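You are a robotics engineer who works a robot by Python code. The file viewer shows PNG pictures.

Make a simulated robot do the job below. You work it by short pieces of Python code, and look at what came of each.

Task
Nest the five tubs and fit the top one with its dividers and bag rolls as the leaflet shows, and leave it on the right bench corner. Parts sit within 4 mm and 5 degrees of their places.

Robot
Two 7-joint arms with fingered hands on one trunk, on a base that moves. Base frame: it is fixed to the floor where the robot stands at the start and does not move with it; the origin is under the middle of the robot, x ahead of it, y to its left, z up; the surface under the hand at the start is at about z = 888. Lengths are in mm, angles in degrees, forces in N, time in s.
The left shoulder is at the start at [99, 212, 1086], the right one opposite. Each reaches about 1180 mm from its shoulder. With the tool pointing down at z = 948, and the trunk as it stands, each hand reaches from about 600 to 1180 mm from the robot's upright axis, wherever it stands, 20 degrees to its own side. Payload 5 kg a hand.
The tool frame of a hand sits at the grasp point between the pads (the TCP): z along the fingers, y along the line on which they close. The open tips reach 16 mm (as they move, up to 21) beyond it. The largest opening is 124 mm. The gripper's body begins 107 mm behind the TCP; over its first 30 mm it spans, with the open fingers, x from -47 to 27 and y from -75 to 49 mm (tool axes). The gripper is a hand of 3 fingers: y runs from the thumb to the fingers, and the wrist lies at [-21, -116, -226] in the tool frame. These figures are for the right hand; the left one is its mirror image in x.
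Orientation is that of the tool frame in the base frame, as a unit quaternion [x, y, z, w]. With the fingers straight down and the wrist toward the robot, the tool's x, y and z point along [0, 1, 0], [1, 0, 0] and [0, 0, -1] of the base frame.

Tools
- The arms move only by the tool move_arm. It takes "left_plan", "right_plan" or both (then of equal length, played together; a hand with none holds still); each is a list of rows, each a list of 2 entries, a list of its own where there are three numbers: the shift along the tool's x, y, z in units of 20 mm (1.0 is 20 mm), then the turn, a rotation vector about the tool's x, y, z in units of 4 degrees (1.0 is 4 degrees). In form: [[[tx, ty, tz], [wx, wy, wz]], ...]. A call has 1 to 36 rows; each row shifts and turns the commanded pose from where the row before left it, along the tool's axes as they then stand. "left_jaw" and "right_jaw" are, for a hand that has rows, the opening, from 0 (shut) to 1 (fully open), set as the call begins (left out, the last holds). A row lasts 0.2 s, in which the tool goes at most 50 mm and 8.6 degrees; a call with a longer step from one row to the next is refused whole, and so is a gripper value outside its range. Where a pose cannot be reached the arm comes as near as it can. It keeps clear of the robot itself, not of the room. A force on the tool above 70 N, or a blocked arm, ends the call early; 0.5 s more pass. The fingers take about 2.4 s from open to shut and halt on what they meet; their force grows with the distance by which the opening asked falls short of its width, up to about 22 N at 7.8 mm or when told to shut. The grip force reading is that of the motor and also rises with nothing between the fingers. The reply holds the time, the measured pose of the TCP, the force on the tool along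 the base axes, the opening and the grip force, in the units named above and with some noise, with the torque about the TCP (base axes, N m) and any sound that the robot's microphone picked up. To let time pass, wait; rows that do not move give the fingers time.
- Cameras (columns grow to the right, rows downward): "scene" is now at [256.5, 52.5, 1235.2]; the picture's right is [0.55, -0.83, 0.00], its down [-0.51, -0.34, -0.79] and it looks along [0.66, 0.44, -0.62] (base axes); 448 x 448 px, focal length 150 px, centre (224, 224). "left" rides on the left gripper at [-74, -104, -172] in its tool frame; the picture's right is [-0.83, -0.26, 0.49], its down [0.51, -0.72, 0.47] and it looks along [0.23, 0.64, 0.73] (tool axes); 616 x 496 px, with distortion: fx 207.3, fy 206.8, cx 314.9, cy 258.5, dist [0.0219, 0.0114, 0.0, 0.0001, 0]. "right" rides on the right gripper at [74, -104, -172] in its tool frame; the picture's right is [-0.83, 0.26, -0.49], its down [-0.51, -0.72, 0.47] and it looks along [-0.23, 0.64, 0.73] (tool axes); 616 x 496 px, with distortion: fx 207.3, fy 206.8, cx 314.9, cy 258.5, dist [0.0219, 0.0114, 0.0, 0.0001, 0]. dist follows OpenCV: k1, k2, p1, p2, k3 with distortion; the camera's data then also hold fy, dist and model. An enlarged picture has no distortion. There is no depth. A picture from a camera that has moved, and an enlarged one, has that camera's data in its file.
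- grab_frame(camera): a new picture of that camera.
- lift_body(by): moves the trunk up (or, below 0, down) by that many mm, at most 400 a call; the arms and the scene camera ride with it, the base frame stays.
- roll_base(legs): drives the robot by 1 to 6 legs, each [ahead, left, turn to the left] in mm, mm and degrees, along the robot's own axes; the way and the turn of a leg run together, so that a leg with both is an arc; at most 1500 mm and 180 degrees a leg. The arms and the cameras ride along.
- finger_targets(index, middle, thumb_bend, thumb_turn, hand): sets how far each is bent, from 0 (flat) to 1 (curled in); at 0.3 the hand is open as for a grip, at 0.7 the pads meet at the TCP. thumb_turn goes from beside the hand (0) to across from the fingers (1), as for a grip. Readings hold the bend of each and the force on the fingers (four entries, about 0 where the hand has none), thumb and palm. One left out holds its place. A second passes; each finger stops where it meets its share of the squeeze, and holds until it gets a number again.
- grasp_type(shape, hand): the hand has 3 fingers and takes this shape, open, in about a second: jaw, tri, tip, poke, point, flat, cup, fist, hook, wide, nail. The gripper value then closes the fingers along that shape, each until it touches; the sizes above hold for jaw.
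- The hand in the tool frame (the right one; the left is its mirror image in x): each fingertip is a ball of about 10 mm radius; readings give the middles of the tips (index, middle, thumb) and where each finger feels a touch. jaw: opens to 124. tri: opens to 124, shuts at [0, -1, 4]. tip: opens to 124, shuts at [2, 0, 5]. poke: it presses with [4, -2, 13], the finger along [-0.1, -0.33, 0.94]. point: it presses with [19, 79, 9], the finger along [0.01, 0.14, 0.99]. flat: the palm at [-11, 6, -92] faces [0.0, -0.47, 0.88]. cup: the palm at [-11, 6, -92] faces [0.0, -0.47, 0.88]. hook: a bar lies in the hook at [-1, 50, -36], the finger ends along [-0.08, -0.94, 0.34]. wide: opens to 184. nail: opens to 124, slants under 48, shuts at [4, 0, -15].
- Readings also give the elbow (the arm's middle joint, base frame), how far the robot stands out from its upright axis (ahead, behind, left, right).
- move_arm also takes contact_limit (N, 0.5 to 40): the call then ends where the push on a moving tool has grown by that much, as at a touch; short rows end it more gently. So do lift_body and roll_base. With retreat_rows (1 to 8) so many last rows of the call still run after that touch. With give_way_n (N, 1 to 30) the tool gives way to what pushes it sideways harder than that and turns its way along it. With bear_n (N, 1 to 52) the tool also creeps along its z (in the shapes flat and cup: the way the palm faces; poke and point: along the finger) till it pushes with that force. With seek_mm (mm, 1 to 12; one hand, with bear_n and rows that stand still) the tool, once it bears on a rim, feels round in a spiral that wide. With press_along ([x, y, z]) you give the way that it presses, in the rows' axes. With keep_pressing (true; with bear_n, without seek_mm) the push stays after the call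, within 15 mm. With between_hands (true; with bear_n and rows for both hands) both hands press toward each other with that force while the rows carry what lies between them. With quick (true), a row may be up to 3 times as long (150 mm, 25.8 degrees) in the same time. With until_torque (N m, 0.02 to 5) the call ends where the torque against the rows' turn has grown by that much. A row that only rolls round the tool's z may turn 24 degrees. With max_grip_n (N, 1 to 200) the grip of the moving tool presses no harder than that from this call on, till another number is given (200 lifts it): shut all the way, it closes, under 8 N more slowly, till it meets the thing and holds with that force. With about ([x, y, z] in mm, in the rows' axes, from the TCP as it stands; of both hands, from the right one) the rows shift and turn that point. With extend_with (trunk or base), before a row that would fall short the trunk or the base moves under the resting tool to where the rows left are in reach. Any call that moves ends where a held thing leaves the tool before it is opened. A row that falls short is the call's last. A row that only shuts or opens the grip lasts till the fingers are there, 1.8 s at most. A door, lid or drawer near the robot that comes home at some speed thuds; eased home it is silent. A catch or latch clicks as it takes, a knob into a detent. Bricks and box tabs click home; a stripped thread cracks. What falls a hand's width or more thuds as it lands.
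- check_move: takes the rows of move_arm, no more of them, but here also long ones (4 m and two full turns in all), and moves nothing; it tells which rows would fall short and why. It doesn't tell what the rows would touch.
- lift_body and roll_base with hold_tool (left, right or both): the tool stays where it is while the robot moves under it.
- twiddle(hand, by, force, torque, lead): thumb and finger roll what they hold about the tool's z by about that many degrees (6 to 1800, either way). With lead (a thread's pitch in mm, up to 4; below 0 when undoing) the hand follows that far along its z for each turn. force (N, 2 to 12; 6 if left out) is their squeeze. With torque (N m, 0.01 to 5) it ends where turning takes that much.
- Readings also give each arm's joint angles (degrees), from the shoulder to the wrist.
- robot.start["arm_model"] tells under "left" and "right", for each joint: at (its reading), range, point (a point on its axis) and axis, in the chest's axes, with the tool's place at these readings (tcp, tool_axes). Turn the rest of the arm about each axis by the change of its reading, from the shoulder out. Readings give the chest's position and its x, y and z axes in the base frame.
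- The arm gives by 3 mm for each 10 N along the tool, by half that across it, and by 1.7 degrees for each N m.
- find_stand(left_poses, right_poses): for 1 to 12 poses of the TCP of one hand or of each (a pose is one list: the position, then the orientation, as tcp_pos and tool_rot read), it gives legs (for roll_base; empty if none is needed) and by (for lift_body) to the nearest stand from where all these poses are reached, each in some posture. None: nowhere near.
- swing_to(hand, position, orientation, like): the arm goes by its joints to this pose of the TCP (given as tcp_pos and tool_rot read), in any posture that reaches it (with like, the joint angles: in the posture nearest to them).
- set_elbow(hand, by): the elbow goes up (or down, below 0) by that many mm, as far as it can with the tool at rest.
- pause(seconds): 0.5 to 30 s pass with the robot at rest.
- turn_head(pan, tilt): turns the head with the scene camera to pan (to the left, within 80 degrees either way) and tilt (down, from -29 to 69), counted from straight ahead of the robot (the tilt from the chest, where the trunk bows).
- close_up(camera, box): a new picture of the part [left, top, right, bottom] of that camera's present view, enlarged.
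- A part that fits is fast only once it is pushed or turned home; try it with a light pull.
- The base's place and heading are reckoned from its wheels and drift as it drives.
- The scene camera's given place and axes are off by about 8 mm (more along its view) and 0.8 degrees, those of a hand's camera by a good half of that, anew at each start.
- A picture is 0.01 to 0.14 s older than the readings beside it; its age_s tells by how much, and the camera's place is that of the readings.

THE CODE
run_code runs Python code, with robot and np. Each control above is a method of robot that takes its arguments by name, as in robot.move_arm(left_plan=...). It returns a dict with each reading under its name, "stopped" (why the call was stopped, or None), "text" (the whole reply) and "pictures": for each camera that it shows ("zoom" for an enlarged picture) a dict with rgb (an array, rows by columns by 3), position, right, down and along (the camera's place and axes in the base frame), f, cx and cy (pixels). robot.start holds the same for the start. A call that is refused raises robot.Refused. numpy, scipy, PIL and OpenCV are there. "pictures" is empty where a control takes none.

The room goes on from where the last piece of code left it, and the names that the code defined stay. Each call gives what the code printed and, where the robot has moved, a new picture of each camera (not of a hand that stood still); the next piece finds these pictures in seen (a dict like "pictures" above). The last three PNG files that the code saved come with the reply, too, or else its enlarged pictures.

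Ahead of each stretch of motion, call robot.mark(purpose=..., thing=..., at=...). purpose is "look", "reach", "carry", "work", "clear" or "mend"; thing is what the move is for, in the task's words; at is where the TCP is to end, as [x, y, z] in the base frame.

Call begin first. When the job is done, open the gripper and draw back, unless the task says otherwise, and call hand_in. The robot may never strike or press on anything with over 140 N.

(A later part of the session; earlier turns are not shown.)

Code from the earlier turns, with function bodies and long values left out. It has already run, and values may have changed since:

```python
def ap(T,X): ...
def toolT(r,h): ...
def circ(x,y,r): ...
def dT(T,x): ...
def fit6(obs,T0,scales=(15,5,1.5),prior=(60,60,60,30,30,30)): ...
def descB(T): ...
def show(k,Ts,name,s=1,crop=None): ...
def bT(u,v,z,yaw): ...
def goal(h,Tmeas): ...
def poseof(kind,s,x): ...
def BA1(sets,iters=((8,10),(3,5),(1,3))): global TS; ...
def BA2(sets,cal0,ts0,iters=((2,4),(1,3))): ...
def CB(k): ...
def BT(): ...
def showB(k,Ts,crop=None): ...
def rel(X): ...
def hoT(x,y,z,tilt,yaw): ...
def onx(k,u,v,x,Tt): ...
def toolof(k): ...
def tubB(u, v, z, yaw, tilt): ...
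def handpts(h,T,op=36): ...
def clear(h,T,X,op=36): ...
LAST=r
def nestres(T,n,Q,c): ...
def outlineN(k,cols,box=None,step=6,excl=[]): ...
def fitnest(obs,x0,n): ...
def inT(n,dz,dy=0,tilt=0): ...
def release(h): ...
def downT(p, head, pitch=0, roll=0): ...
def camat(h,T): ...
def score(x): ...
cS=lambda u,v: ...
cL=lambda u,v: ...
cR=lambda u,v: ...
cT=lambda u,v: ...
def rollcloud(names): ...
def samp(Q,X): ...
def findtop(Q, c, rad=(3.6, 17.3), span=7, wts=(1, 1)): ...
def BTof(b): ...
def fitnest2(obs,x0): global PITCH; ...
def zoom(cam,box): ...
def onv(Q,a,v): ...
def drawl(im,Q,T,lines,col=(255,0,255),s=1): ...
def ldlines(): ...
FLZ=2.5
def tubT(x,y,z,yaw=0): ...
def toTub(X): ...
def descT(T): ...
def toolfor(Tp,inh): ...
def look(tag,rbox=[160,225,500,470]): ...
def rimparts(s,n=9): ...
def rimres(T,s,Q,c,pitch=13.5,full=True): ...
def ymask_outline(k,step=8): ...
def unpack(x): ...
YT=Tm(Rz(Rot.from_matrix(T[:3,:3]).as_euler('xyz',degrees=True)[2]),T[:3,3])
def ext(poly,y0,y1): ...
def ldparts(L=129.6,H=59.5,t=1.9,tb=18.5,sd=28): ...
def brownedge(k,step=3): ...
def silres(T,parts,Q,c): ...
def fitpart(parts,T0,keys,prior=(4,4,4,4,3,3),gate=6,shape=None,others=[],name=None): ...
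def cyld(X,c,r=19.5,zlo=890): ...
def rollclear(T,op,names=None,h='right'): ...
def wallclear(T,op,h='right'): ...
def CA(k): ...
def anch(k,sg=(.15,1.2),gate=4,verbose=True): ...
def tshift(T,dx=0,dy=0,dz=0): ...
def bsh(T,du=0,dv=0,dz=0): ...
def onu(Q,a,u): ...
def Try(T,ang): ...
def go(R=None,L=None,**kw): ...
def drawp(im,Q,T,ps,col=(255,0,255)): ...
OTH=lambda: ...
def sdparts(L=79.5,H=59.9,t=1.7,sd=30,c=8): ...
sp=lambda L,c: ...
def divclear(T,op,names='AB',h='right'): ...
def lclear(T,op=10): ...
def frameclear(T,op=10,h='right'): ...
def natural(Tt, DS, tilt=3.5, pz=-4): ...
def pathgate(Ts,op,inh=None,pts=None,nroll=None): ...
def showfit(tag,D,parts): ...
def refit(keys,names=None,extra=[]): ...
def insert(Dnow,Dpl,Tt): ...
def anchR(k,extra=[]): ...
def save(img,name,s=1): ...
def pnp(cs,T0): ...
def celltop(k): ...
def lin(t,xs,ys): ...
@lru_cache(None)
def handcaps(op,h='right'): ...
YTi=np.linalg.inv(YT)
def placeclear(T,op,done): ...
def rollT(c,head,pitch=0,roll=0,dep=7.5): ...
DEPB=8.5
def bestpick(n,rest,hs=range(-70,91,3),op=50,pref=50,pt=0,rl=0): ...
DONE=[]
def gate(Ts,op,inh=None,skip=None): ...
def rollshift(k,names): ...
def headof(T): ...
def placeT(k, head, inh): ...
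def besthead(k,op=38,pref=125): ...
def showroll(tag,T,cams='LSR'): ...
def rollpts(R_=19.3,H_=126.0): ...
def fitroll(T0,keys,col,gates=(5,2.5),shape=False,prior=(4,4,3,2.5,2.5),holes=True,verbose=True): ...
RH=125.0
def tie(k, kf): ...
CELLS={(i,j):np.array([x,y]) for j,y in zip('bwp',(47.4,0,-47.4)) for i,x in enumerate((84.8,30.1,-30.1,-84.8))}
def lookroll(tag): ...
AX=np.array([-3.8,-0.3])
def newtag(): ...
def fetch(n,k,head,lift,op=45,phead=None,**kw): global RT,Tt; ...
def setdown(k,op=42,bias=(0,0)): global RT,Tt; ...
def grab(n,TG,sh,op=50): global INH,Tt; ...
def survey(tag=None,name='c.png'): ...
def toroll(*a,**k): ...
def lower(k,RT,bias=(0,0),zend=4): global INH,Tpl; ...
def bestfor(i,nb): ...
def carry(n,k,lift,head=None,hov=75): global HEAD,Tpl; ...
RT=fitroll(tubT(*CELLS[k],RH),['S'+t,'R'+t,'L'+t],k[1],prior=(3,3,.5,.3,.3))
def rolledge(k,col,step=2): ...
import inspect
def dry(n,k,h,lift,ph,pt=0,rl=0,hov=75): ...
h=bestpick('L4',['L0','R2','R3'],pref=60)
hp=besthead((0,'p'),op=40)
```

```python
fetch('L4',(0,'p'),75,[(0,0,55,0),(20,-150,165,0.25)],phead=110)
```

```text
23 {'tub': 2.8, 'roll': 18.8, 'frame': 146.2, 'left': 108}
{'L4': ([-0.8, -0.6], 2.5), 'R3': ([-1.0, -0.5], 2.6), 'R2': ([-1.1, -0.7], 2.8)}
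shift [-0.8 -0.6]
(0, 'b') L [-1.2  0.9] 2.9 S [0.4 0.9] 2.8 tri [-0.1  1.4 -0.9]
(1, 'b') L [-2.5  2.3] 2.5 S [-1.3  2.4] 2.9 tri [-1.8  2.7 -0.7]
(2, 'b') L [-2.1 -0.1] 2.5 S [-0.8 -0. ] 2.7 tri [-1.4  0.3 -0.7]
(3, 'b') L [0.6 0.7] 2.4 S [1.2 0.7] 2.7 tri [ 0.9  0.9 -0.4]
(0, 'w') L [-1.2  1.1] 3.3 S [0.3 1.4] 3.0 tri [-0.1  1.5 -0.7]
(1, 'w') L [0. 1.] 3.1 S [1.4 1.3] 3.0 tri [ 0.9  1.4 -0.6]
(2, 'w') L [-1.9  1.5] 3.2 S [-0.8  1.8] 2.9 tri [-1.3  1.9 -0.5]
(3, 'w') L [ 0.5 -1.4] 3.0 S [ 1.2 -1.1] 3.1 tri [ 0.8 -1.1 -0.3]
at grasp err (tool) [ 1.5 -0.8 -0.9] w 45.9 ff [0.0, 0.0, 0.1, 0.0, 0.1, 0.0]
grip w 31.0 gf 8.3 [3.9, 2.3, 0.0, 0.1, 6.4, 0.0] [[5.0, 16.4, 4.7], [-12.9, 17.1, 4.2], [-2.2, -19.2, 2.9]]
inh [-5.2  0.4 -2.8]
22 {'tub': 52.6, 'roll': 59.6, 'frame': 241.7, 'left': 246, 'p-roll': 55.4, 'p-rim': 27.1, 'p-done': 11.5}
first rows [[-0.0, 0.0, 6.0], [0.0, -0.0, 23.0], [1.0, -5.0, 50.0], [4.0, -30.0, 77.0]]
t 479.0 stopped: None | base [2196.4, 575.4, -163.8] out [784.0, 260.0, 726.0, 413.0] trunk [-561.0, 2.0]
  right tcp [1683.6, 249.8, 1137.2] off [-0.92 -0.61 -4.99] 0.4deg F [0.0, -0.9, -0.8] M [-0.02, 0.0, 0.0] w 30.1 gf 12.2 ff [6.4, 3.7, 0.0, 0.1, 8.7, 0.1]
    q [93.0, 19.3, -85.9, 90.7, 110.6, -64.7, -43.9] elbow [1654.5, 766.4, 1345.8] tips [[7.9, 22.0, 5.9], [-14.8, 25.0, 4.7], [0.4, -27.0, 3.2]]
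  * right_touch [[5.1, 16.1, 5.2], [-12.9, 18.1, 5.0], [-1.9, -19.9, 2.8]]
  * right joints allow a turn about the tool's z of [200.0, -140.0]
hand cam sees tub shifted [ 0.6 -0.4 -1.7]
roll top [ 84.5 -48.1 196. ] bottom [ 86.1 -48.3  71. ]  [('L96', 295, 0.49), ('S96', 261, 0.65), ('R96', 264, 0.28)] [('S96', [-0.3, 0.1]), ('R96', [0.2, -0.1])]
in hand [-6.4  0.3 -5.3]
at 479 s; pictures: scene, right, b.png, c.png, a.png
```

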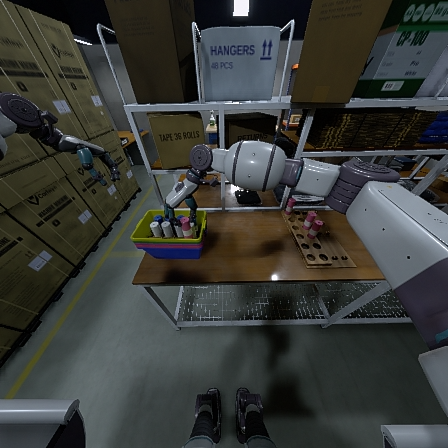

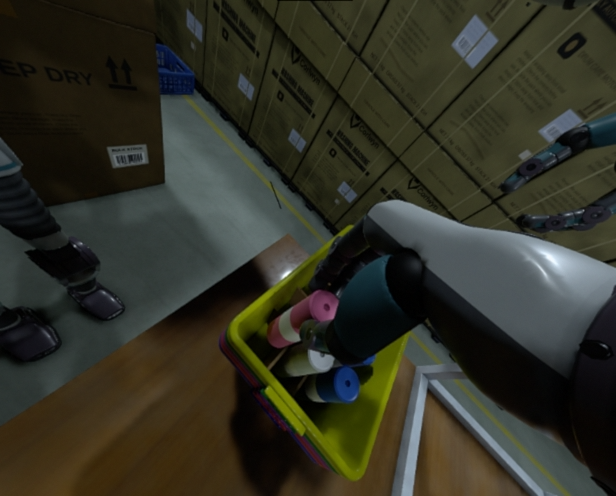

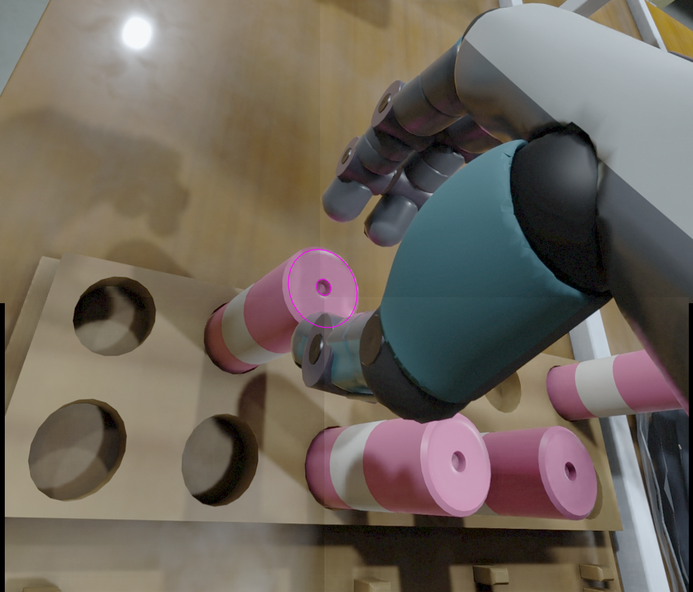

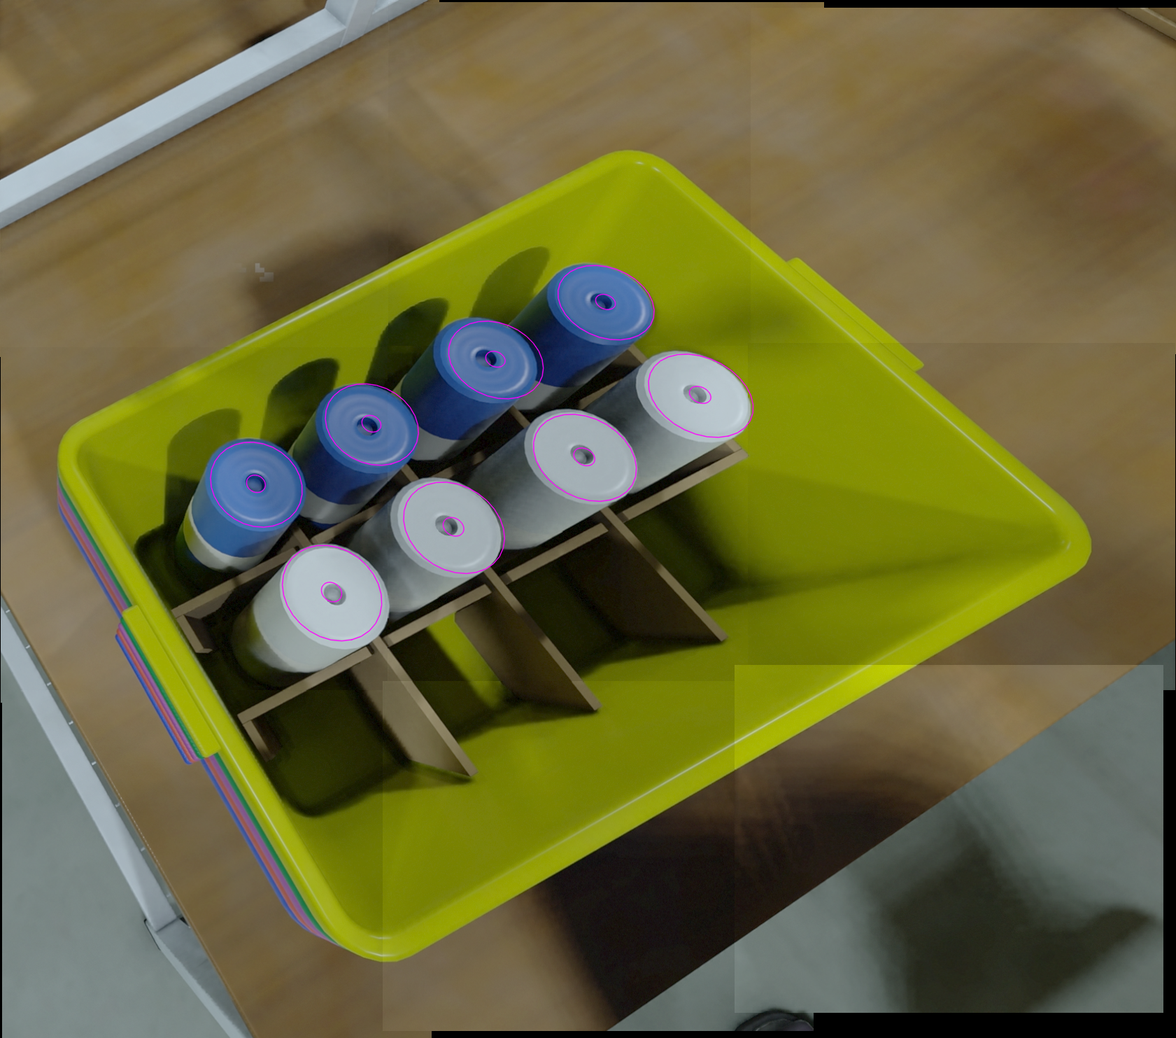

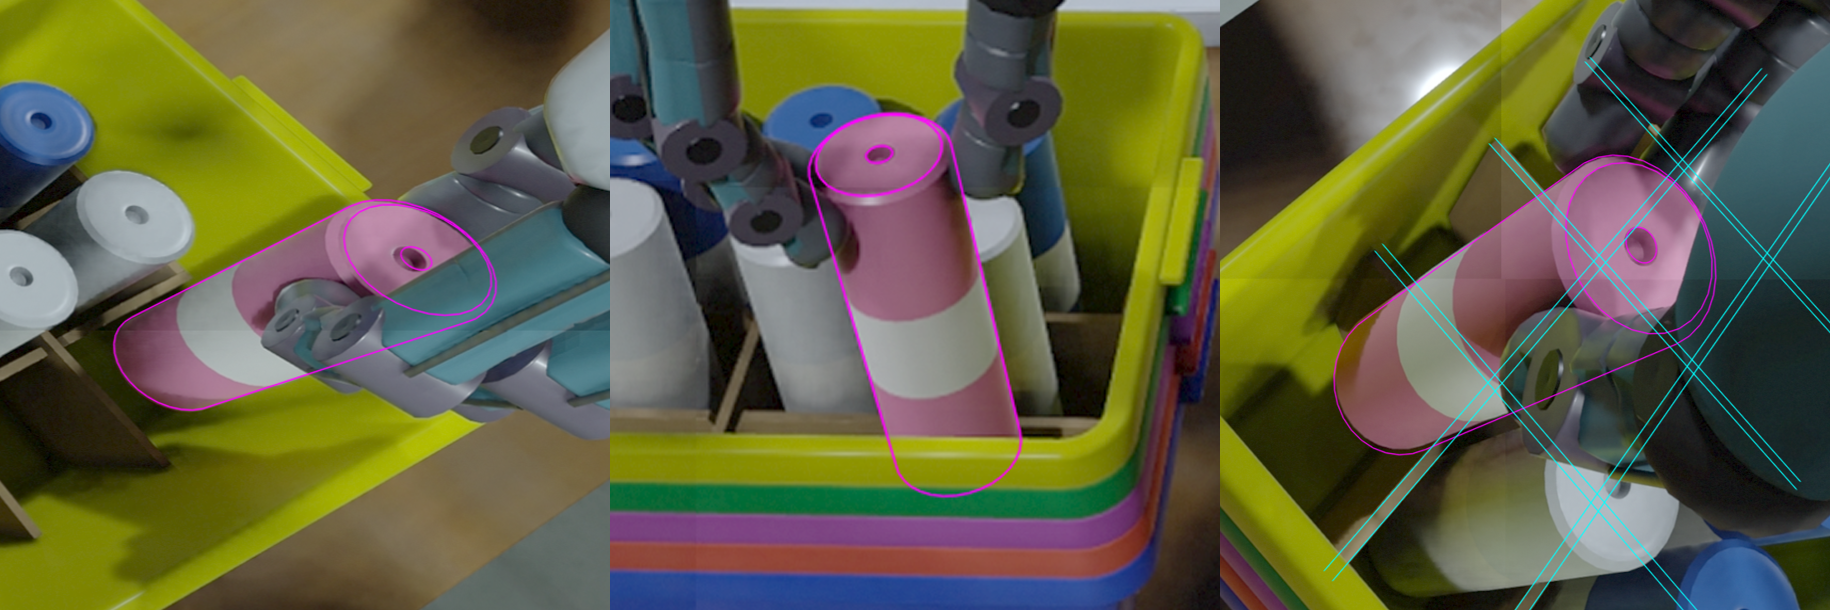

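```python
setdown((0,'p'),op=41,bias=np.array([0.4,-0.3]))
```

```text
finger room 5.3
hand cam sees tub shifted [ 1.4 -0.7 -1.6]
roll top [ 86.2 -47.6 130.2] bottom [ 84.4 -49.9   5.2]  [('S97', 167, 0.85), ('R97', 187, 0.25), ('L97', 88, 0.5)] [('S97', [-0.5, -0.1]), ('R97', [0.1, 0.2])]
trim [-0.3  0.8] drop 5.2
t 483.8 stopped: stopped in row 3 (right hand): the force on the tool changed by as much as was asked; the commanded pose now lies on the row's line, as far along as the tool got | base [2196.4, 575.4, -163.8] out [784.0, 260.0, 726.0, 412.0] trunk [-561.0, 2.0]
  right tcp [1683.0, 250.9, 1066.5] off [-0.62  0.19 -0.93] 0.4deg F [-0.7, -0.4, 1.3] M [0.01, 0.0, 0.03] w 30.7 gf 12.2 ff [5.7, 4.5, 0.0, 0.0, 9.6, 0.0]
    q [88.3, 19.4, -88.1, 89.7, 107.9, -61.3, -47.4] elbow [1658.5, 773.6, 1304.5] tips [[7.9, 22.0, 5.9], [-14.9, 25.2, 3.7], [0.4, -27.0, 3.2]]
  * right_touch [[5.7, 16.4, 5.6], [-12.8, 17.8, 3.9], [-3.1, -18.9, 2.8]]
  * right joints allow a turn about the tool's z of [190.0, -140.0]
  * stopped in row 3 (right hand) the force on the tool changed by as much as was asked; the commanded pose now lies on the row's line, as far along as the tool got
released: w 41.7 ff [0.1, 0.1, 0.1, 0.0, 0.0, 0.0]
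hand cam sees tub shifted [ 0.1  0.9 -0.9]
roll top [ 85.4 -47.  125. ] bottom [ 83.2 -48.2   0.1]  [('S98', 133, 0.89), ('R98', 219, 0.23), ('L98', 60, 0.36)] [('S98', [-0.5, -0.2]), ('R98', [0.2, 0.2])]
at 485 s; pictures: scene, right, a.png
```

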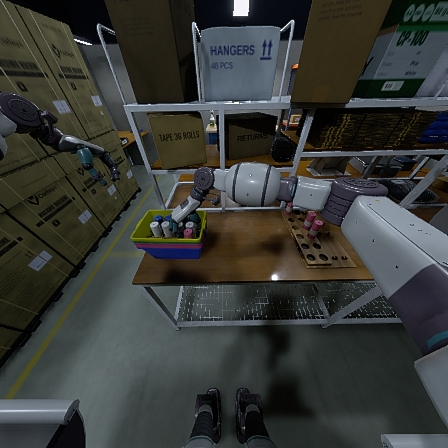

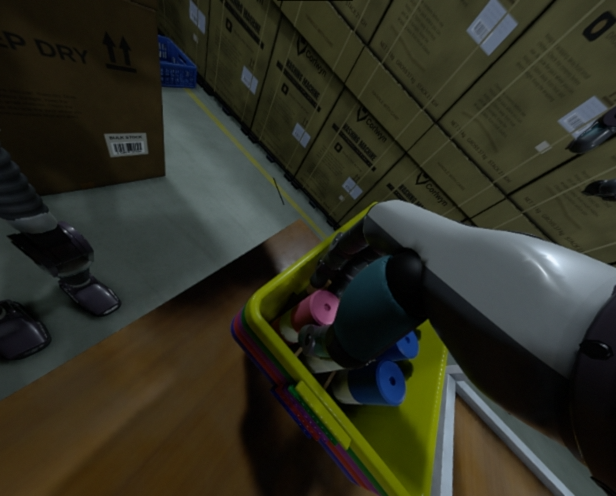

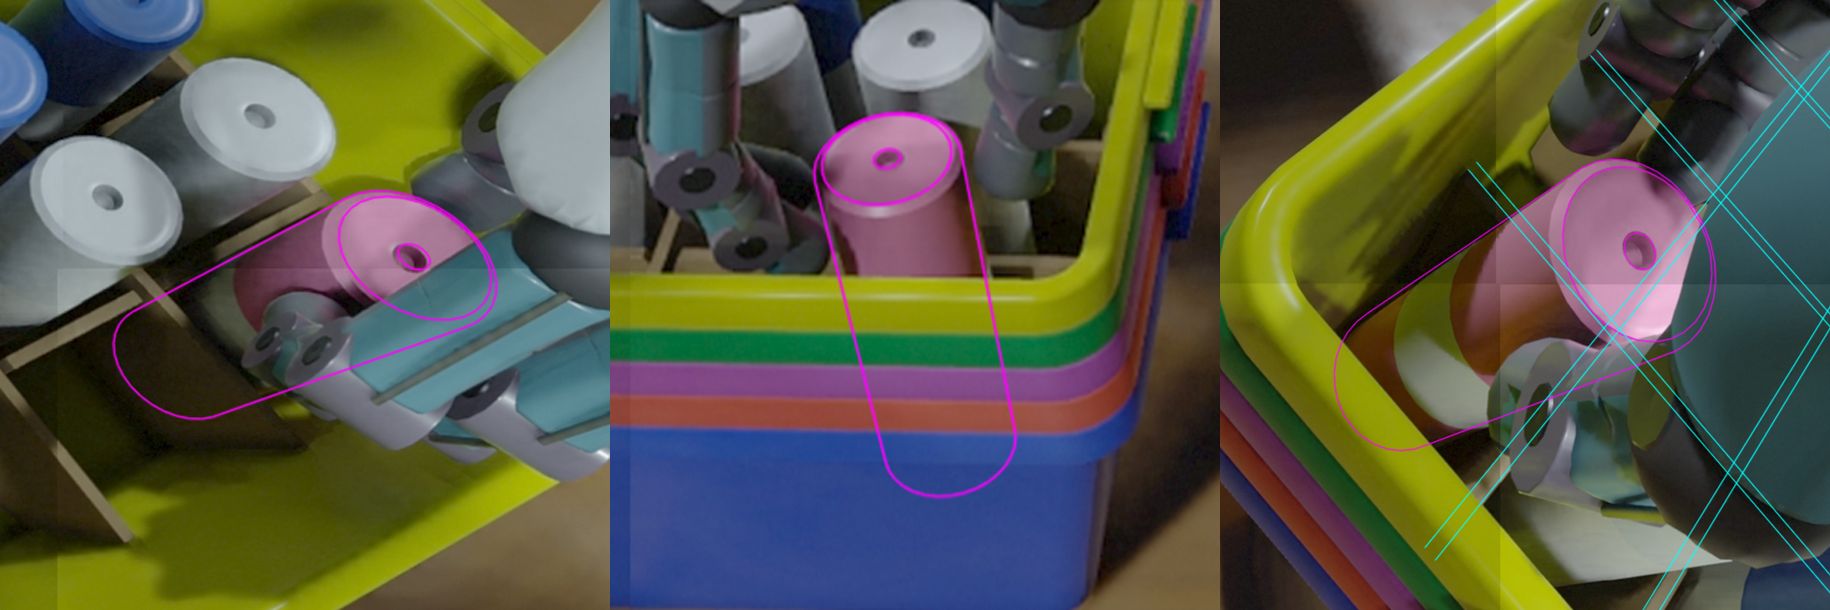

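```python
def clr2(T,op,done):
    p,rad,lab=handcaps(op); X=ap(YTi@T,p)
    w=placeclear(T,op,[]); d=np.min([cyld(X,np.r_[CELLS[k],RH+FLZ]) for k in done],0)-rad
    return round(w,1),round(float(d[lab=='t'].min()),1),round(float(d[lab!='t'].min()),1)
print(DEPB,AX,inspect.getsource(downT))
k=(1,'p')
for pt,rl in[(0,0),(5,6),(0,8),(0,12),(5,12),(8,8),(3,9)]:
    print(pt,rl,[(h_,clr2(rollT(celltop(k),h_,pt,rl,DEPB),39,DONE)) for h_ in range(120,141,4)])
```

```text
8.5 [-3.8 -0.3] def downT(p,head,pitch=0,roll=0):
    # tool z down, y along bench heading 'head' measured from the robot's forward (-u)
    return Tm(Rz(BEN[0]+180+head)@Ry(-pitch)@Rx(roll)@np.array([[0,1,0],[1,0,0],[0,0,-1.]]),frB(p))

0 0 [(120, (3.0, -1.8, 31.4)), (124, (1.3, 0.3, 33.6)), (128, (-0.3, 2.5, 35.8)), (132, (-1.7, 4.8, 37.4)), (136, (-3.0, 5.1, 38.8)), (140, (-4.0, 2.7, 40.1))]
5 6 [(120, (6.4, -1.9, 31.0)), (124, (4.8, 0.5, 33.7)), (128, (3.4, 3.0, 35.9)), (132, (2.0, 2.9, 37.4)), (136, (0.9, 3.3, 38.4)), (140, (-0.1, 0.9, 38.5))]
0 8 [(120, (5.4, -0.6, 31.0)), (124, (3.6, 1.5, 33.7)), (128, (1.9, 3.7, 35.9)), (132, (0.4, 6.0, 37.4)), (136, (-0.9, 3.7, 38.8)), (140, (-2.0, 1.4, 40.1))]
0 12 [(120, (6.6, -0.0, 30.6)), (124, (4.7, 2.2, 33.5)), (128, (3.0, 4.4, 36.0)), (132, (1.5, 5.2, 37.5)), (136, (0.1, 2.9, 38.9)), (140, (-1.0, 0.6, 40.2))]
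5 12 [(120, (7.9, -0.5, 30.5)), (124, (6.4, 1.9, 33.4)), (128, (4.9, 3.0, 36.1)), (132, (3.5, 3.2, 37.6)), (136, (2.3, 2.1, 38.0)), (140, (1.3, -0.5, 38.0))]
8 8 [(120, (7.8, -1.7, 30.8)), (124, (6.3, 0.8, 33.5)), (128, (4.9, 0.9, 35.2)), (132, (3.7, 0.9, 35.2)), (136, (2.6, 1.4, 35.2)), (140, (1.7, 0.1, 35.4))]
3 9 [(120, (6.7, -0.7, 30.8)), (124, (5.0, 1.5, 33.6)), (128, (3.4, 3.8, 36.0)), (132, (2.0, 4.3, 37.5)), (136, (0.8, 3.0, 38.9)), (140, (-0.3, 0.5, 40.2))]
at 485 s; pictures: none, as the robot has not moved
```

```python
h=bestpick('R3',['L0','R2'],pref=80,pt=3,rl=9)
Ts=dry('R3',(1,'p'),h,[(0,0,55,0),(30,-150,165,0.25)],128,3,9)
fetch('R3',(1,'p'),h,[(0,0,55,0),(30,-150,165,0.25)],phead=128,pt=3,rl=9)
```

```text
R3 heading 80 clear 32.9
25 {'tub': 54.8, 'roll': 30.2, 'frame': 165.6, 'left': 195, 'p-roll': 31.3, 'p-rim': 27.8, 'p-done': 12.5}
place clear 3.041023086007149 (array([1280.48,  212.69, 1068.03]), array([176.96,  -8.99,  38.47]))
21 {'tub': 2.1, 'roll': 17.9, 'frame': 166.6, 'left': 264}
{'R3': ([-0.4, -2.0], 2.1), 'R2': ([-2.3, -2.2], 1.2), 'L0': ([-2.5, 3.6], 1.4)}
shift [-0.4 -2. ]
(0, 'b') L [-1.2  0.9] 2.8 S [0.3 1.2] 2.9 tri [-0.2  1.4 -0.7]
(1, 'b') L [-2.5  2.3] 2.5 S [-1.3  2.4] 2.7 tri [-1.8  2.7 -0.7]
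(2, 'b') L [-1.8  0. ] 2.5 S [-0.8 -0. ] 2.6 tri [-1.3  0.4 -0.6]
(3, 'b') L [0.6 0.7] 2.4 S [1.2 0.5] 2.8 tri [ 0.8  0.9 -0.4]
(0, 'w') L [-1.2  1.1] 3.2 S [0.3 1.4] 2.9 tri [-0.1  1.5 -0.7]
(1, 'w') L [0. 1.] 3.0 S [1.4 1.3] 3.0 tri [ 0.9  1.4 -0.6]
(2, 'w') L [-1.9  1.5] 3.1 S [-1.   1.7] 2.9 tri [-1.4  1.8 -0.4]
(3, 'w') L [ 0.5 -1.4] 3.0 S [ 1.3 -1.4] 3.0 tri [ 0.8 -1.1 -0.5]
(0, 'p') L [-0.3  0.5] 3.4 S [1.3 0.3] 3.1 tri [ 0.8  0.7 -0.9]
at grasp err (tool) [ 1.  -2.5  0.5] w 44.8 ff [0.0, 0.0, 0.0, 0.0, 0.0, 0.1]
grip w 32.3 gf 8.2 [4.4, 2.9, 0.1, 0.1, 6.8, 0.1] [[3.4, 17.0, 3.4], [-12.9, 18.9, 4.2], [-1.9, -18.0, 3.6]]
inh [-3.5  2.1 -4.2]
25 {'tub': 52.5, 'roll': 31.2, 'frame': 165.8, 'left': 197, 'p-roll': 30.7, 'p-rim': 27.7, 'p-done': 12.5}
first rows [[-0.0, -0.0, 6.0], [-0.0, 0.0, 23.0], [1.0, -5.0, 49.0], [6.0, -30.0, 77.0]]
t 498.1 stopped: None | base [2196.4, 575.4, -163.8] out [784.0, 260.0, 726.0, 301.0] trunk [-561.0, 2.0]
  right tcp [1693.2, 195.1, 1137.0] off [-1.41 -3.29 -4.28] 0.5deg F [-0.5, 0.5, -0.7] M [-0.01, -0.02, 0.0] w 29.1 gf 11.9 ff [6.5, 4.8, 0.1, 0.0, 9.1, 0.0]
    q [91.6, 5.1, -84.2, 68.9, 122.6, -83.0, -63.2] elbow [1673.6, 653.1, 1333.1] tips [[9.1, 20.9, 4.9], [-15.9, 25.6, 4.1], [-0.3, -26.8, 2.8]]
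  * right_touch [[3.4, 15.7, 3.1], [-12.9, 18.6, 4.5], [-3.1, -18.5, 3.2]]
  * right joints allow a turn about the tool's z of [240.0, -100.0]
hand cam sees tub shifted [ 1.  -0.9  0.3]
roll top [ 26.9 -44.9 195.2] bottom [ 28.9 -46.8  70.2]  [('L101', 170, 0.53), ('S101', 209, 0.48), ('R101', 150, 0.38)] [('S101', [-0.1, -0.0]), ('R101', [-1.0, -0.9])]
in hand [-6.3  0.7 -5.7]
at 498 s; pictures: scene, right, b.png, c.png, a.png
```

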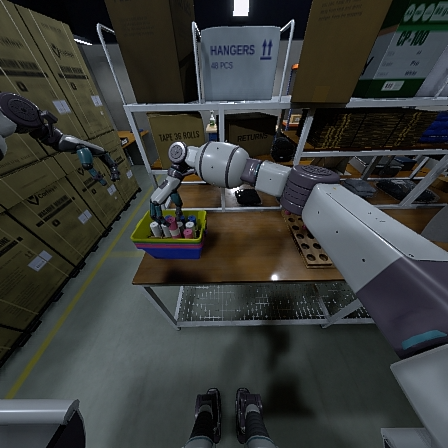

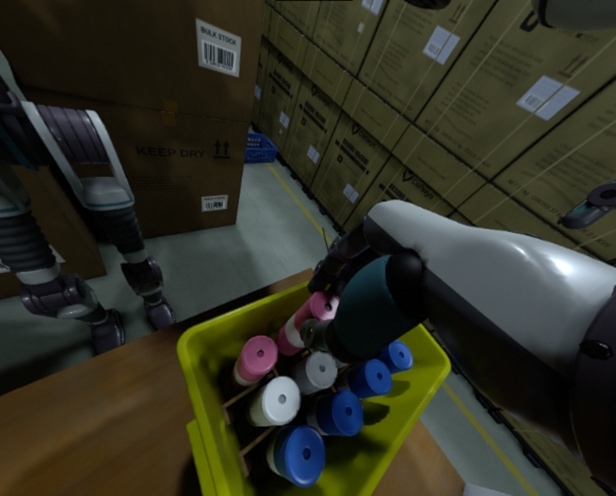

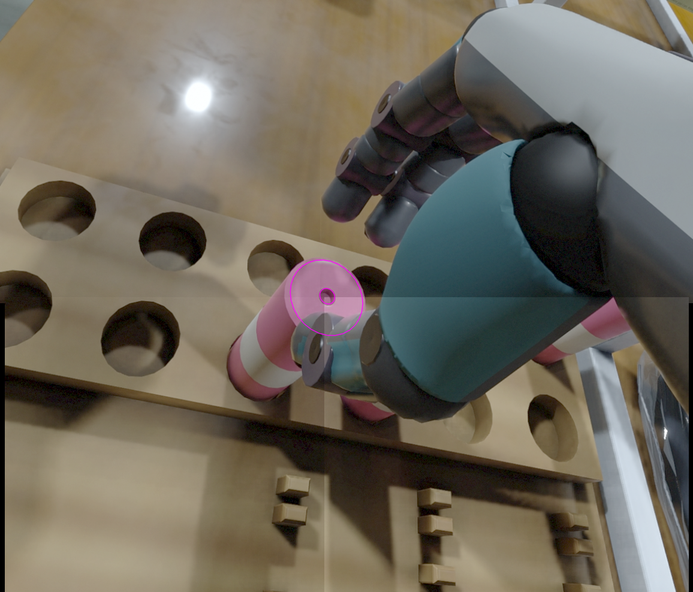

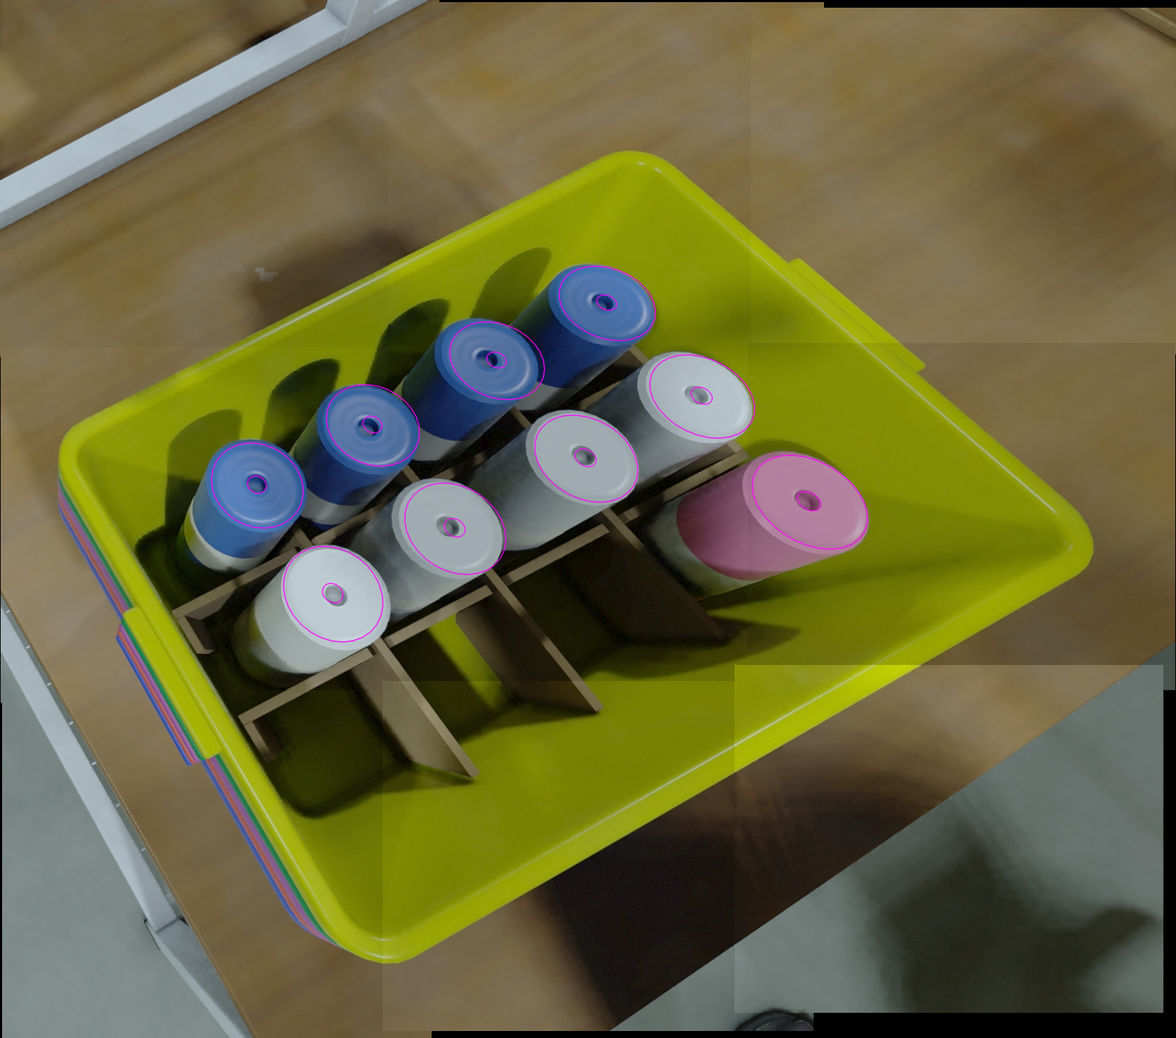

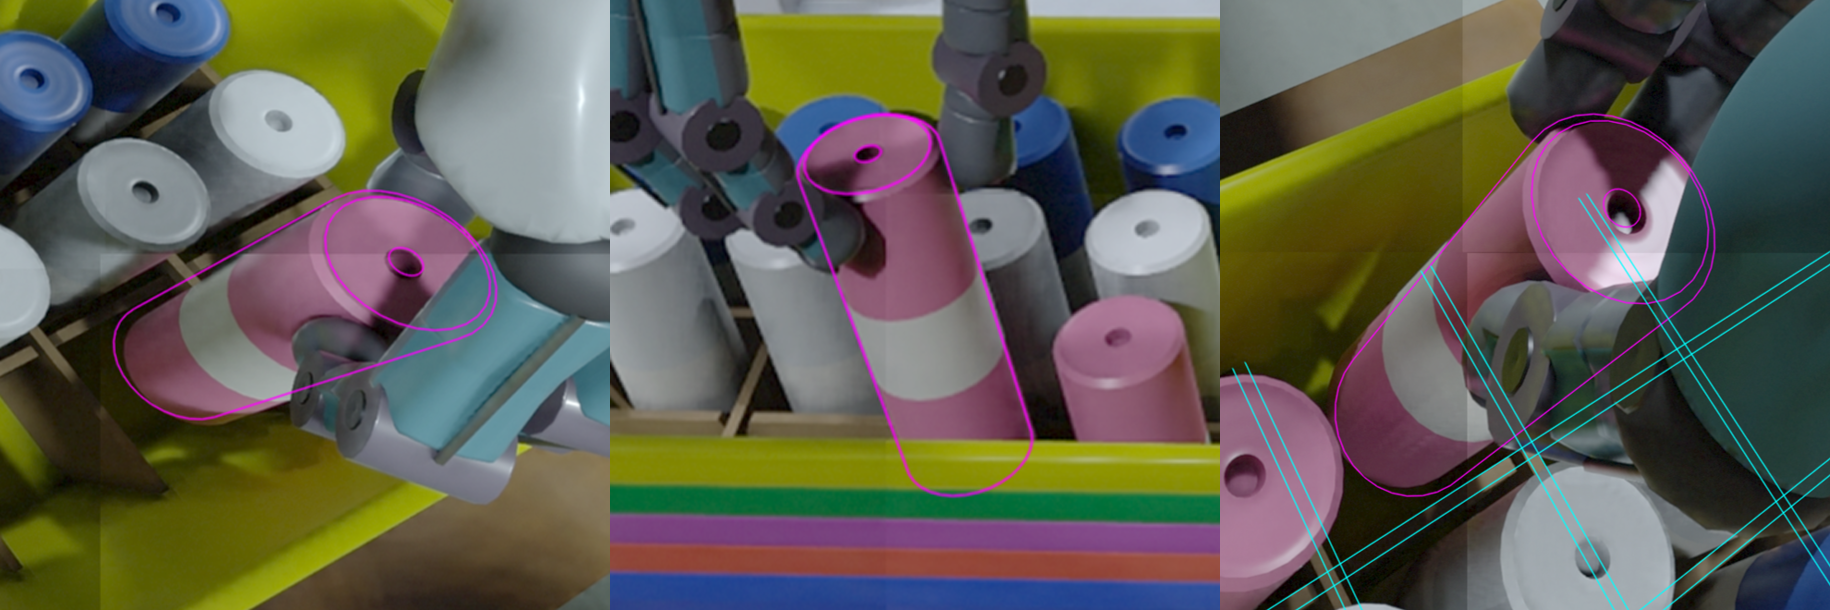

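```python
best=[]
for dy in(-2.5,-4.5):
    T_=RT.copy(); top=RT[:3,3]; b=ap(RT,[0,0,-RH])+YT[:3,:3]@np.array([1,dy,0]); z=(top-b)/np.linalg.norm(top-b); x=np.cross(RT[:3,1],z); x/=np.linalg.norm(x); T_[:3,:3]=np.c_[x,np.cross(z,x),z]
    best.append(fitroll(T_,['L101','S101','R101'],'p',gates=(4,3,2)))
showroll('101',best[0])
```

```text
roll top [ 26.9 -44.9 195.2] bottom [ 28.8 -46.9  70.2]  [('L101', 167, 0.54), ('S101', 210, 0.48), ('R101', 150, 0.38)] [('S101', [-0.2, 0.0]), ('R101', [-1.0, -0.8])]
roll top [ 26.9 -44.9 195.2] bottom [ 28.7 -47.2  70.2]  [('L101', 162, 0.48), ('S101', 211, 0.49), ('R101', 159, 0.46)] [('S101', [-0.1, -0.0]), ('R101', [-1.0, -0.9])]
at 498 s; pictures: a.png
```

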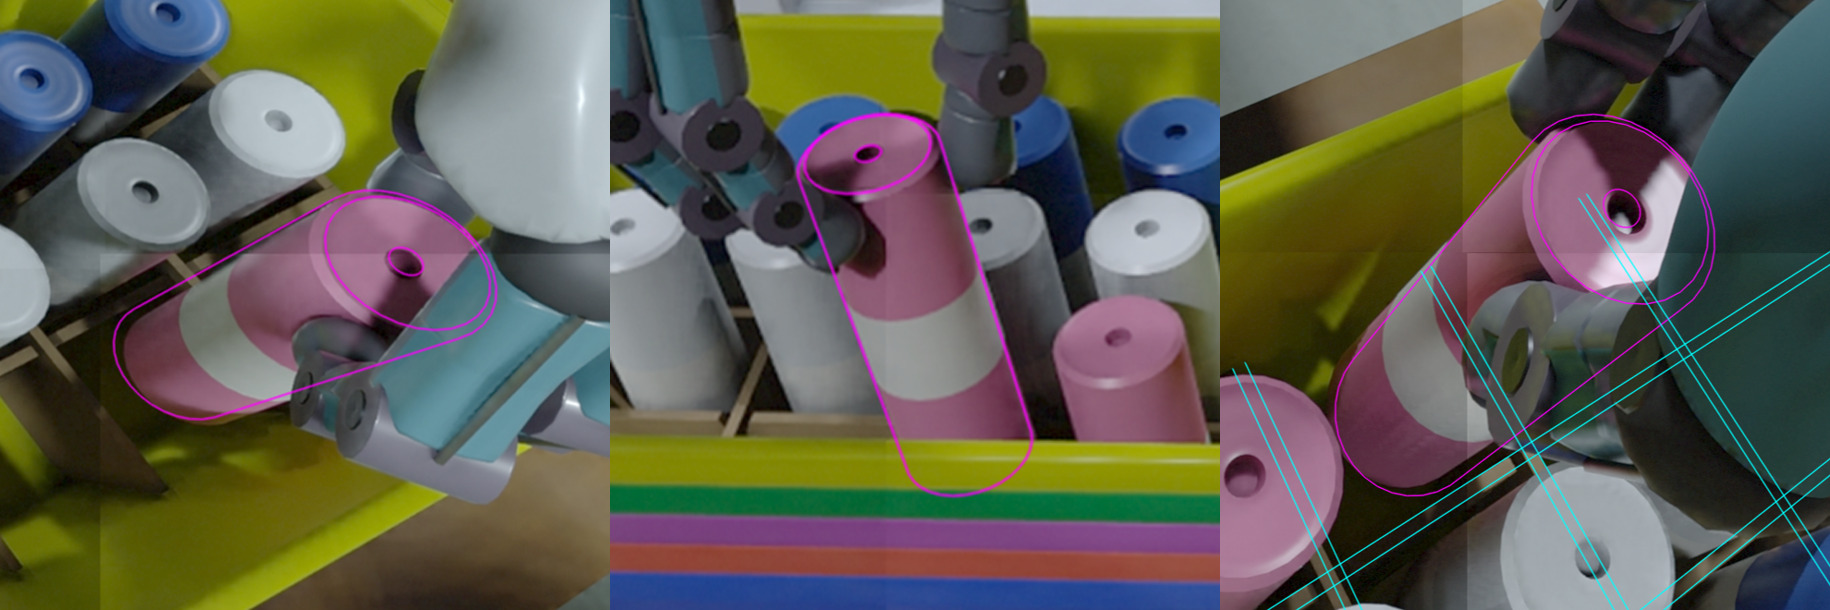

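```python
def tiltroll(RT,db,dt=(0,0,0)):
    T_=RT.copy(); top=RT[:3,3]+YT[:3,:3]@np.array(dt,float); b=ap(RT,[0,0,-RH])+YT[:3,:3]@np.array([*db,0.]); z=(top-b)/np.linalg.norm(top-b); x=np.cross(RT[:3,1],z); x/=np.linalg.norm(x); T_[:3,:3]=np.c_[x,np.cross(z,x),z]; T_[:3,3]=top; return T_
T2=tiltroll(RT,(0,-2.9),(0,-0.4,0)); showroll('101',T2)
```

```text
at 498 s; pictures: a.png
```

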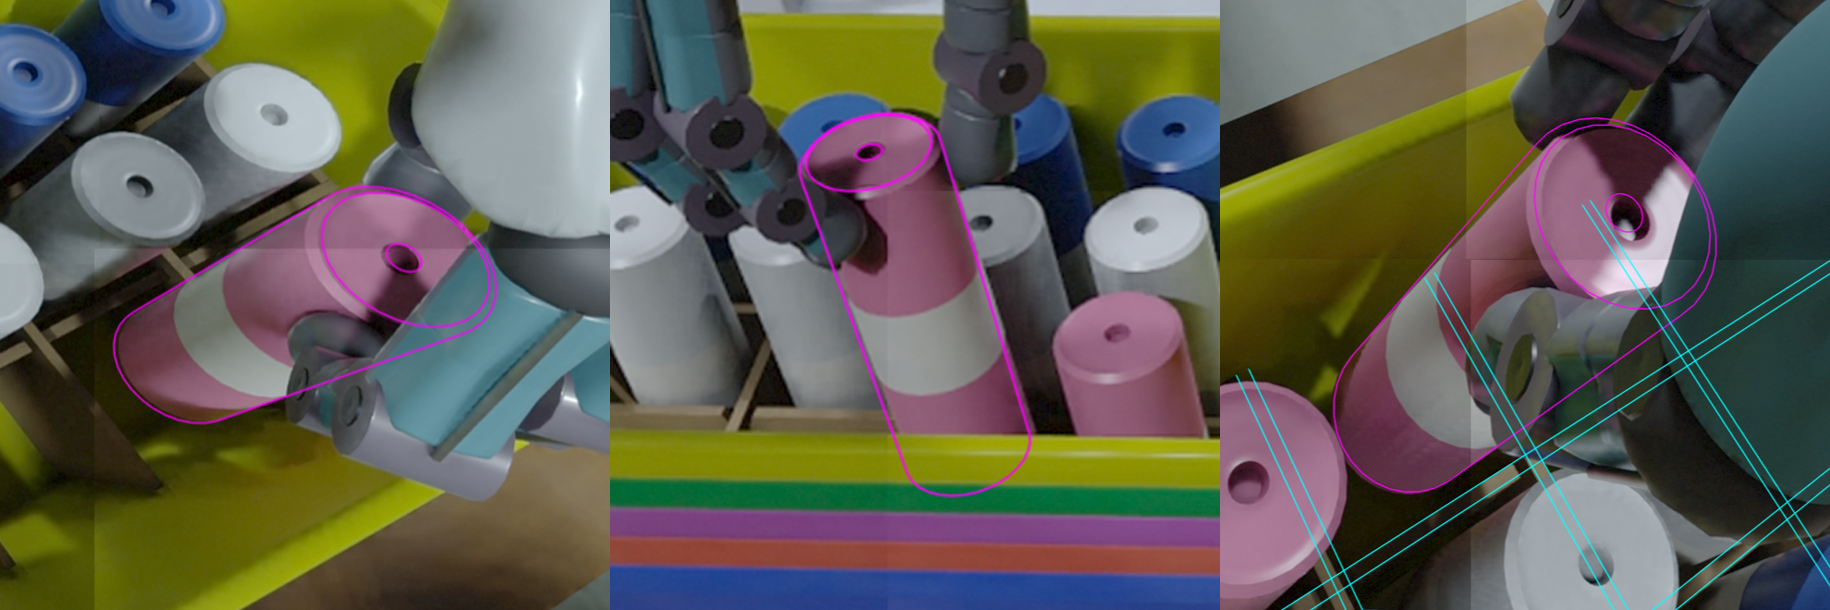

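```python
RT=tiltroll(RT,(1.0,-2.8),(0,0,0))
inh_=np.linalg.inv(toolT(LAST,'right'))@RT
for h_ in(124,126,128,130): print(h_,clr2(placeT((1,'p'),h_,inh_),39,DONE))
```

```text
124 (1.4, -2.8, 35.5)
126 (0.7, -1.6, 36.2)
128 (0.0, -0.4, 36.9)
130 (-0.6, 0.9, 37.6)
at 498 s; pictures: none, as the robot has not moved
```

```python
for h_ in(129,131,133): print(h_,[clr2(placeT((1,'p'),h_,inh_),o,DONE) for o in(30,37,38)])
HEAD=131
setdown((1,'p'),op=38,bias=np.array([0.0,0.2]))
```

```text
129 [(3.0, 1.0, 33.2), (0.4, 0.4, 36.3), (0.0, 0.3, 36.8)]
131 [(2.5, 2.1, 33.8), (-0.2, 1.6, 37.0), (-0.6, 1.5, 37.4)]
133 [(2.0, 3.1, 34.4), (-0.7, 2.8, 37.6), (-1.1, 2.7, 38.1)]
finger room -1.1
hand cam sees tub shifted [ 0.2 -1.5 -0.4]
roll top [ 31.8 -47.7 128.7] bottom [ 35.  -52.7   3.8]  [('S102', 83, 0.86), ('R102', 115, 0.84), ('L102', 36, 0.68)] [('S102', [-0.5, -0.0]), ('R102', [-0.6, 0.2])]
trim [-2.9  2.5] drop 3.7
no touch felt [-0.4, 0.1, 0.6]
released: w 37.3 ff [0.0, 0.1, 0.0, 0.1, 0.1, 0.0]
hand cam sees tub shifted [ 0.6 -1.2 -2. ]
roll top [ 29.  -46.5 124.7] bottom [ 27.7 -46.1  -0.3]  [('S103', 30, 1.32), ('R103', 206, 0.51), ('L103', 21, 0.97)] [('S103', [-0.8, -0.0]), ('R103', [-0.4, 0.1])]
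at 504 s; pictures: scene, right, a.png
```

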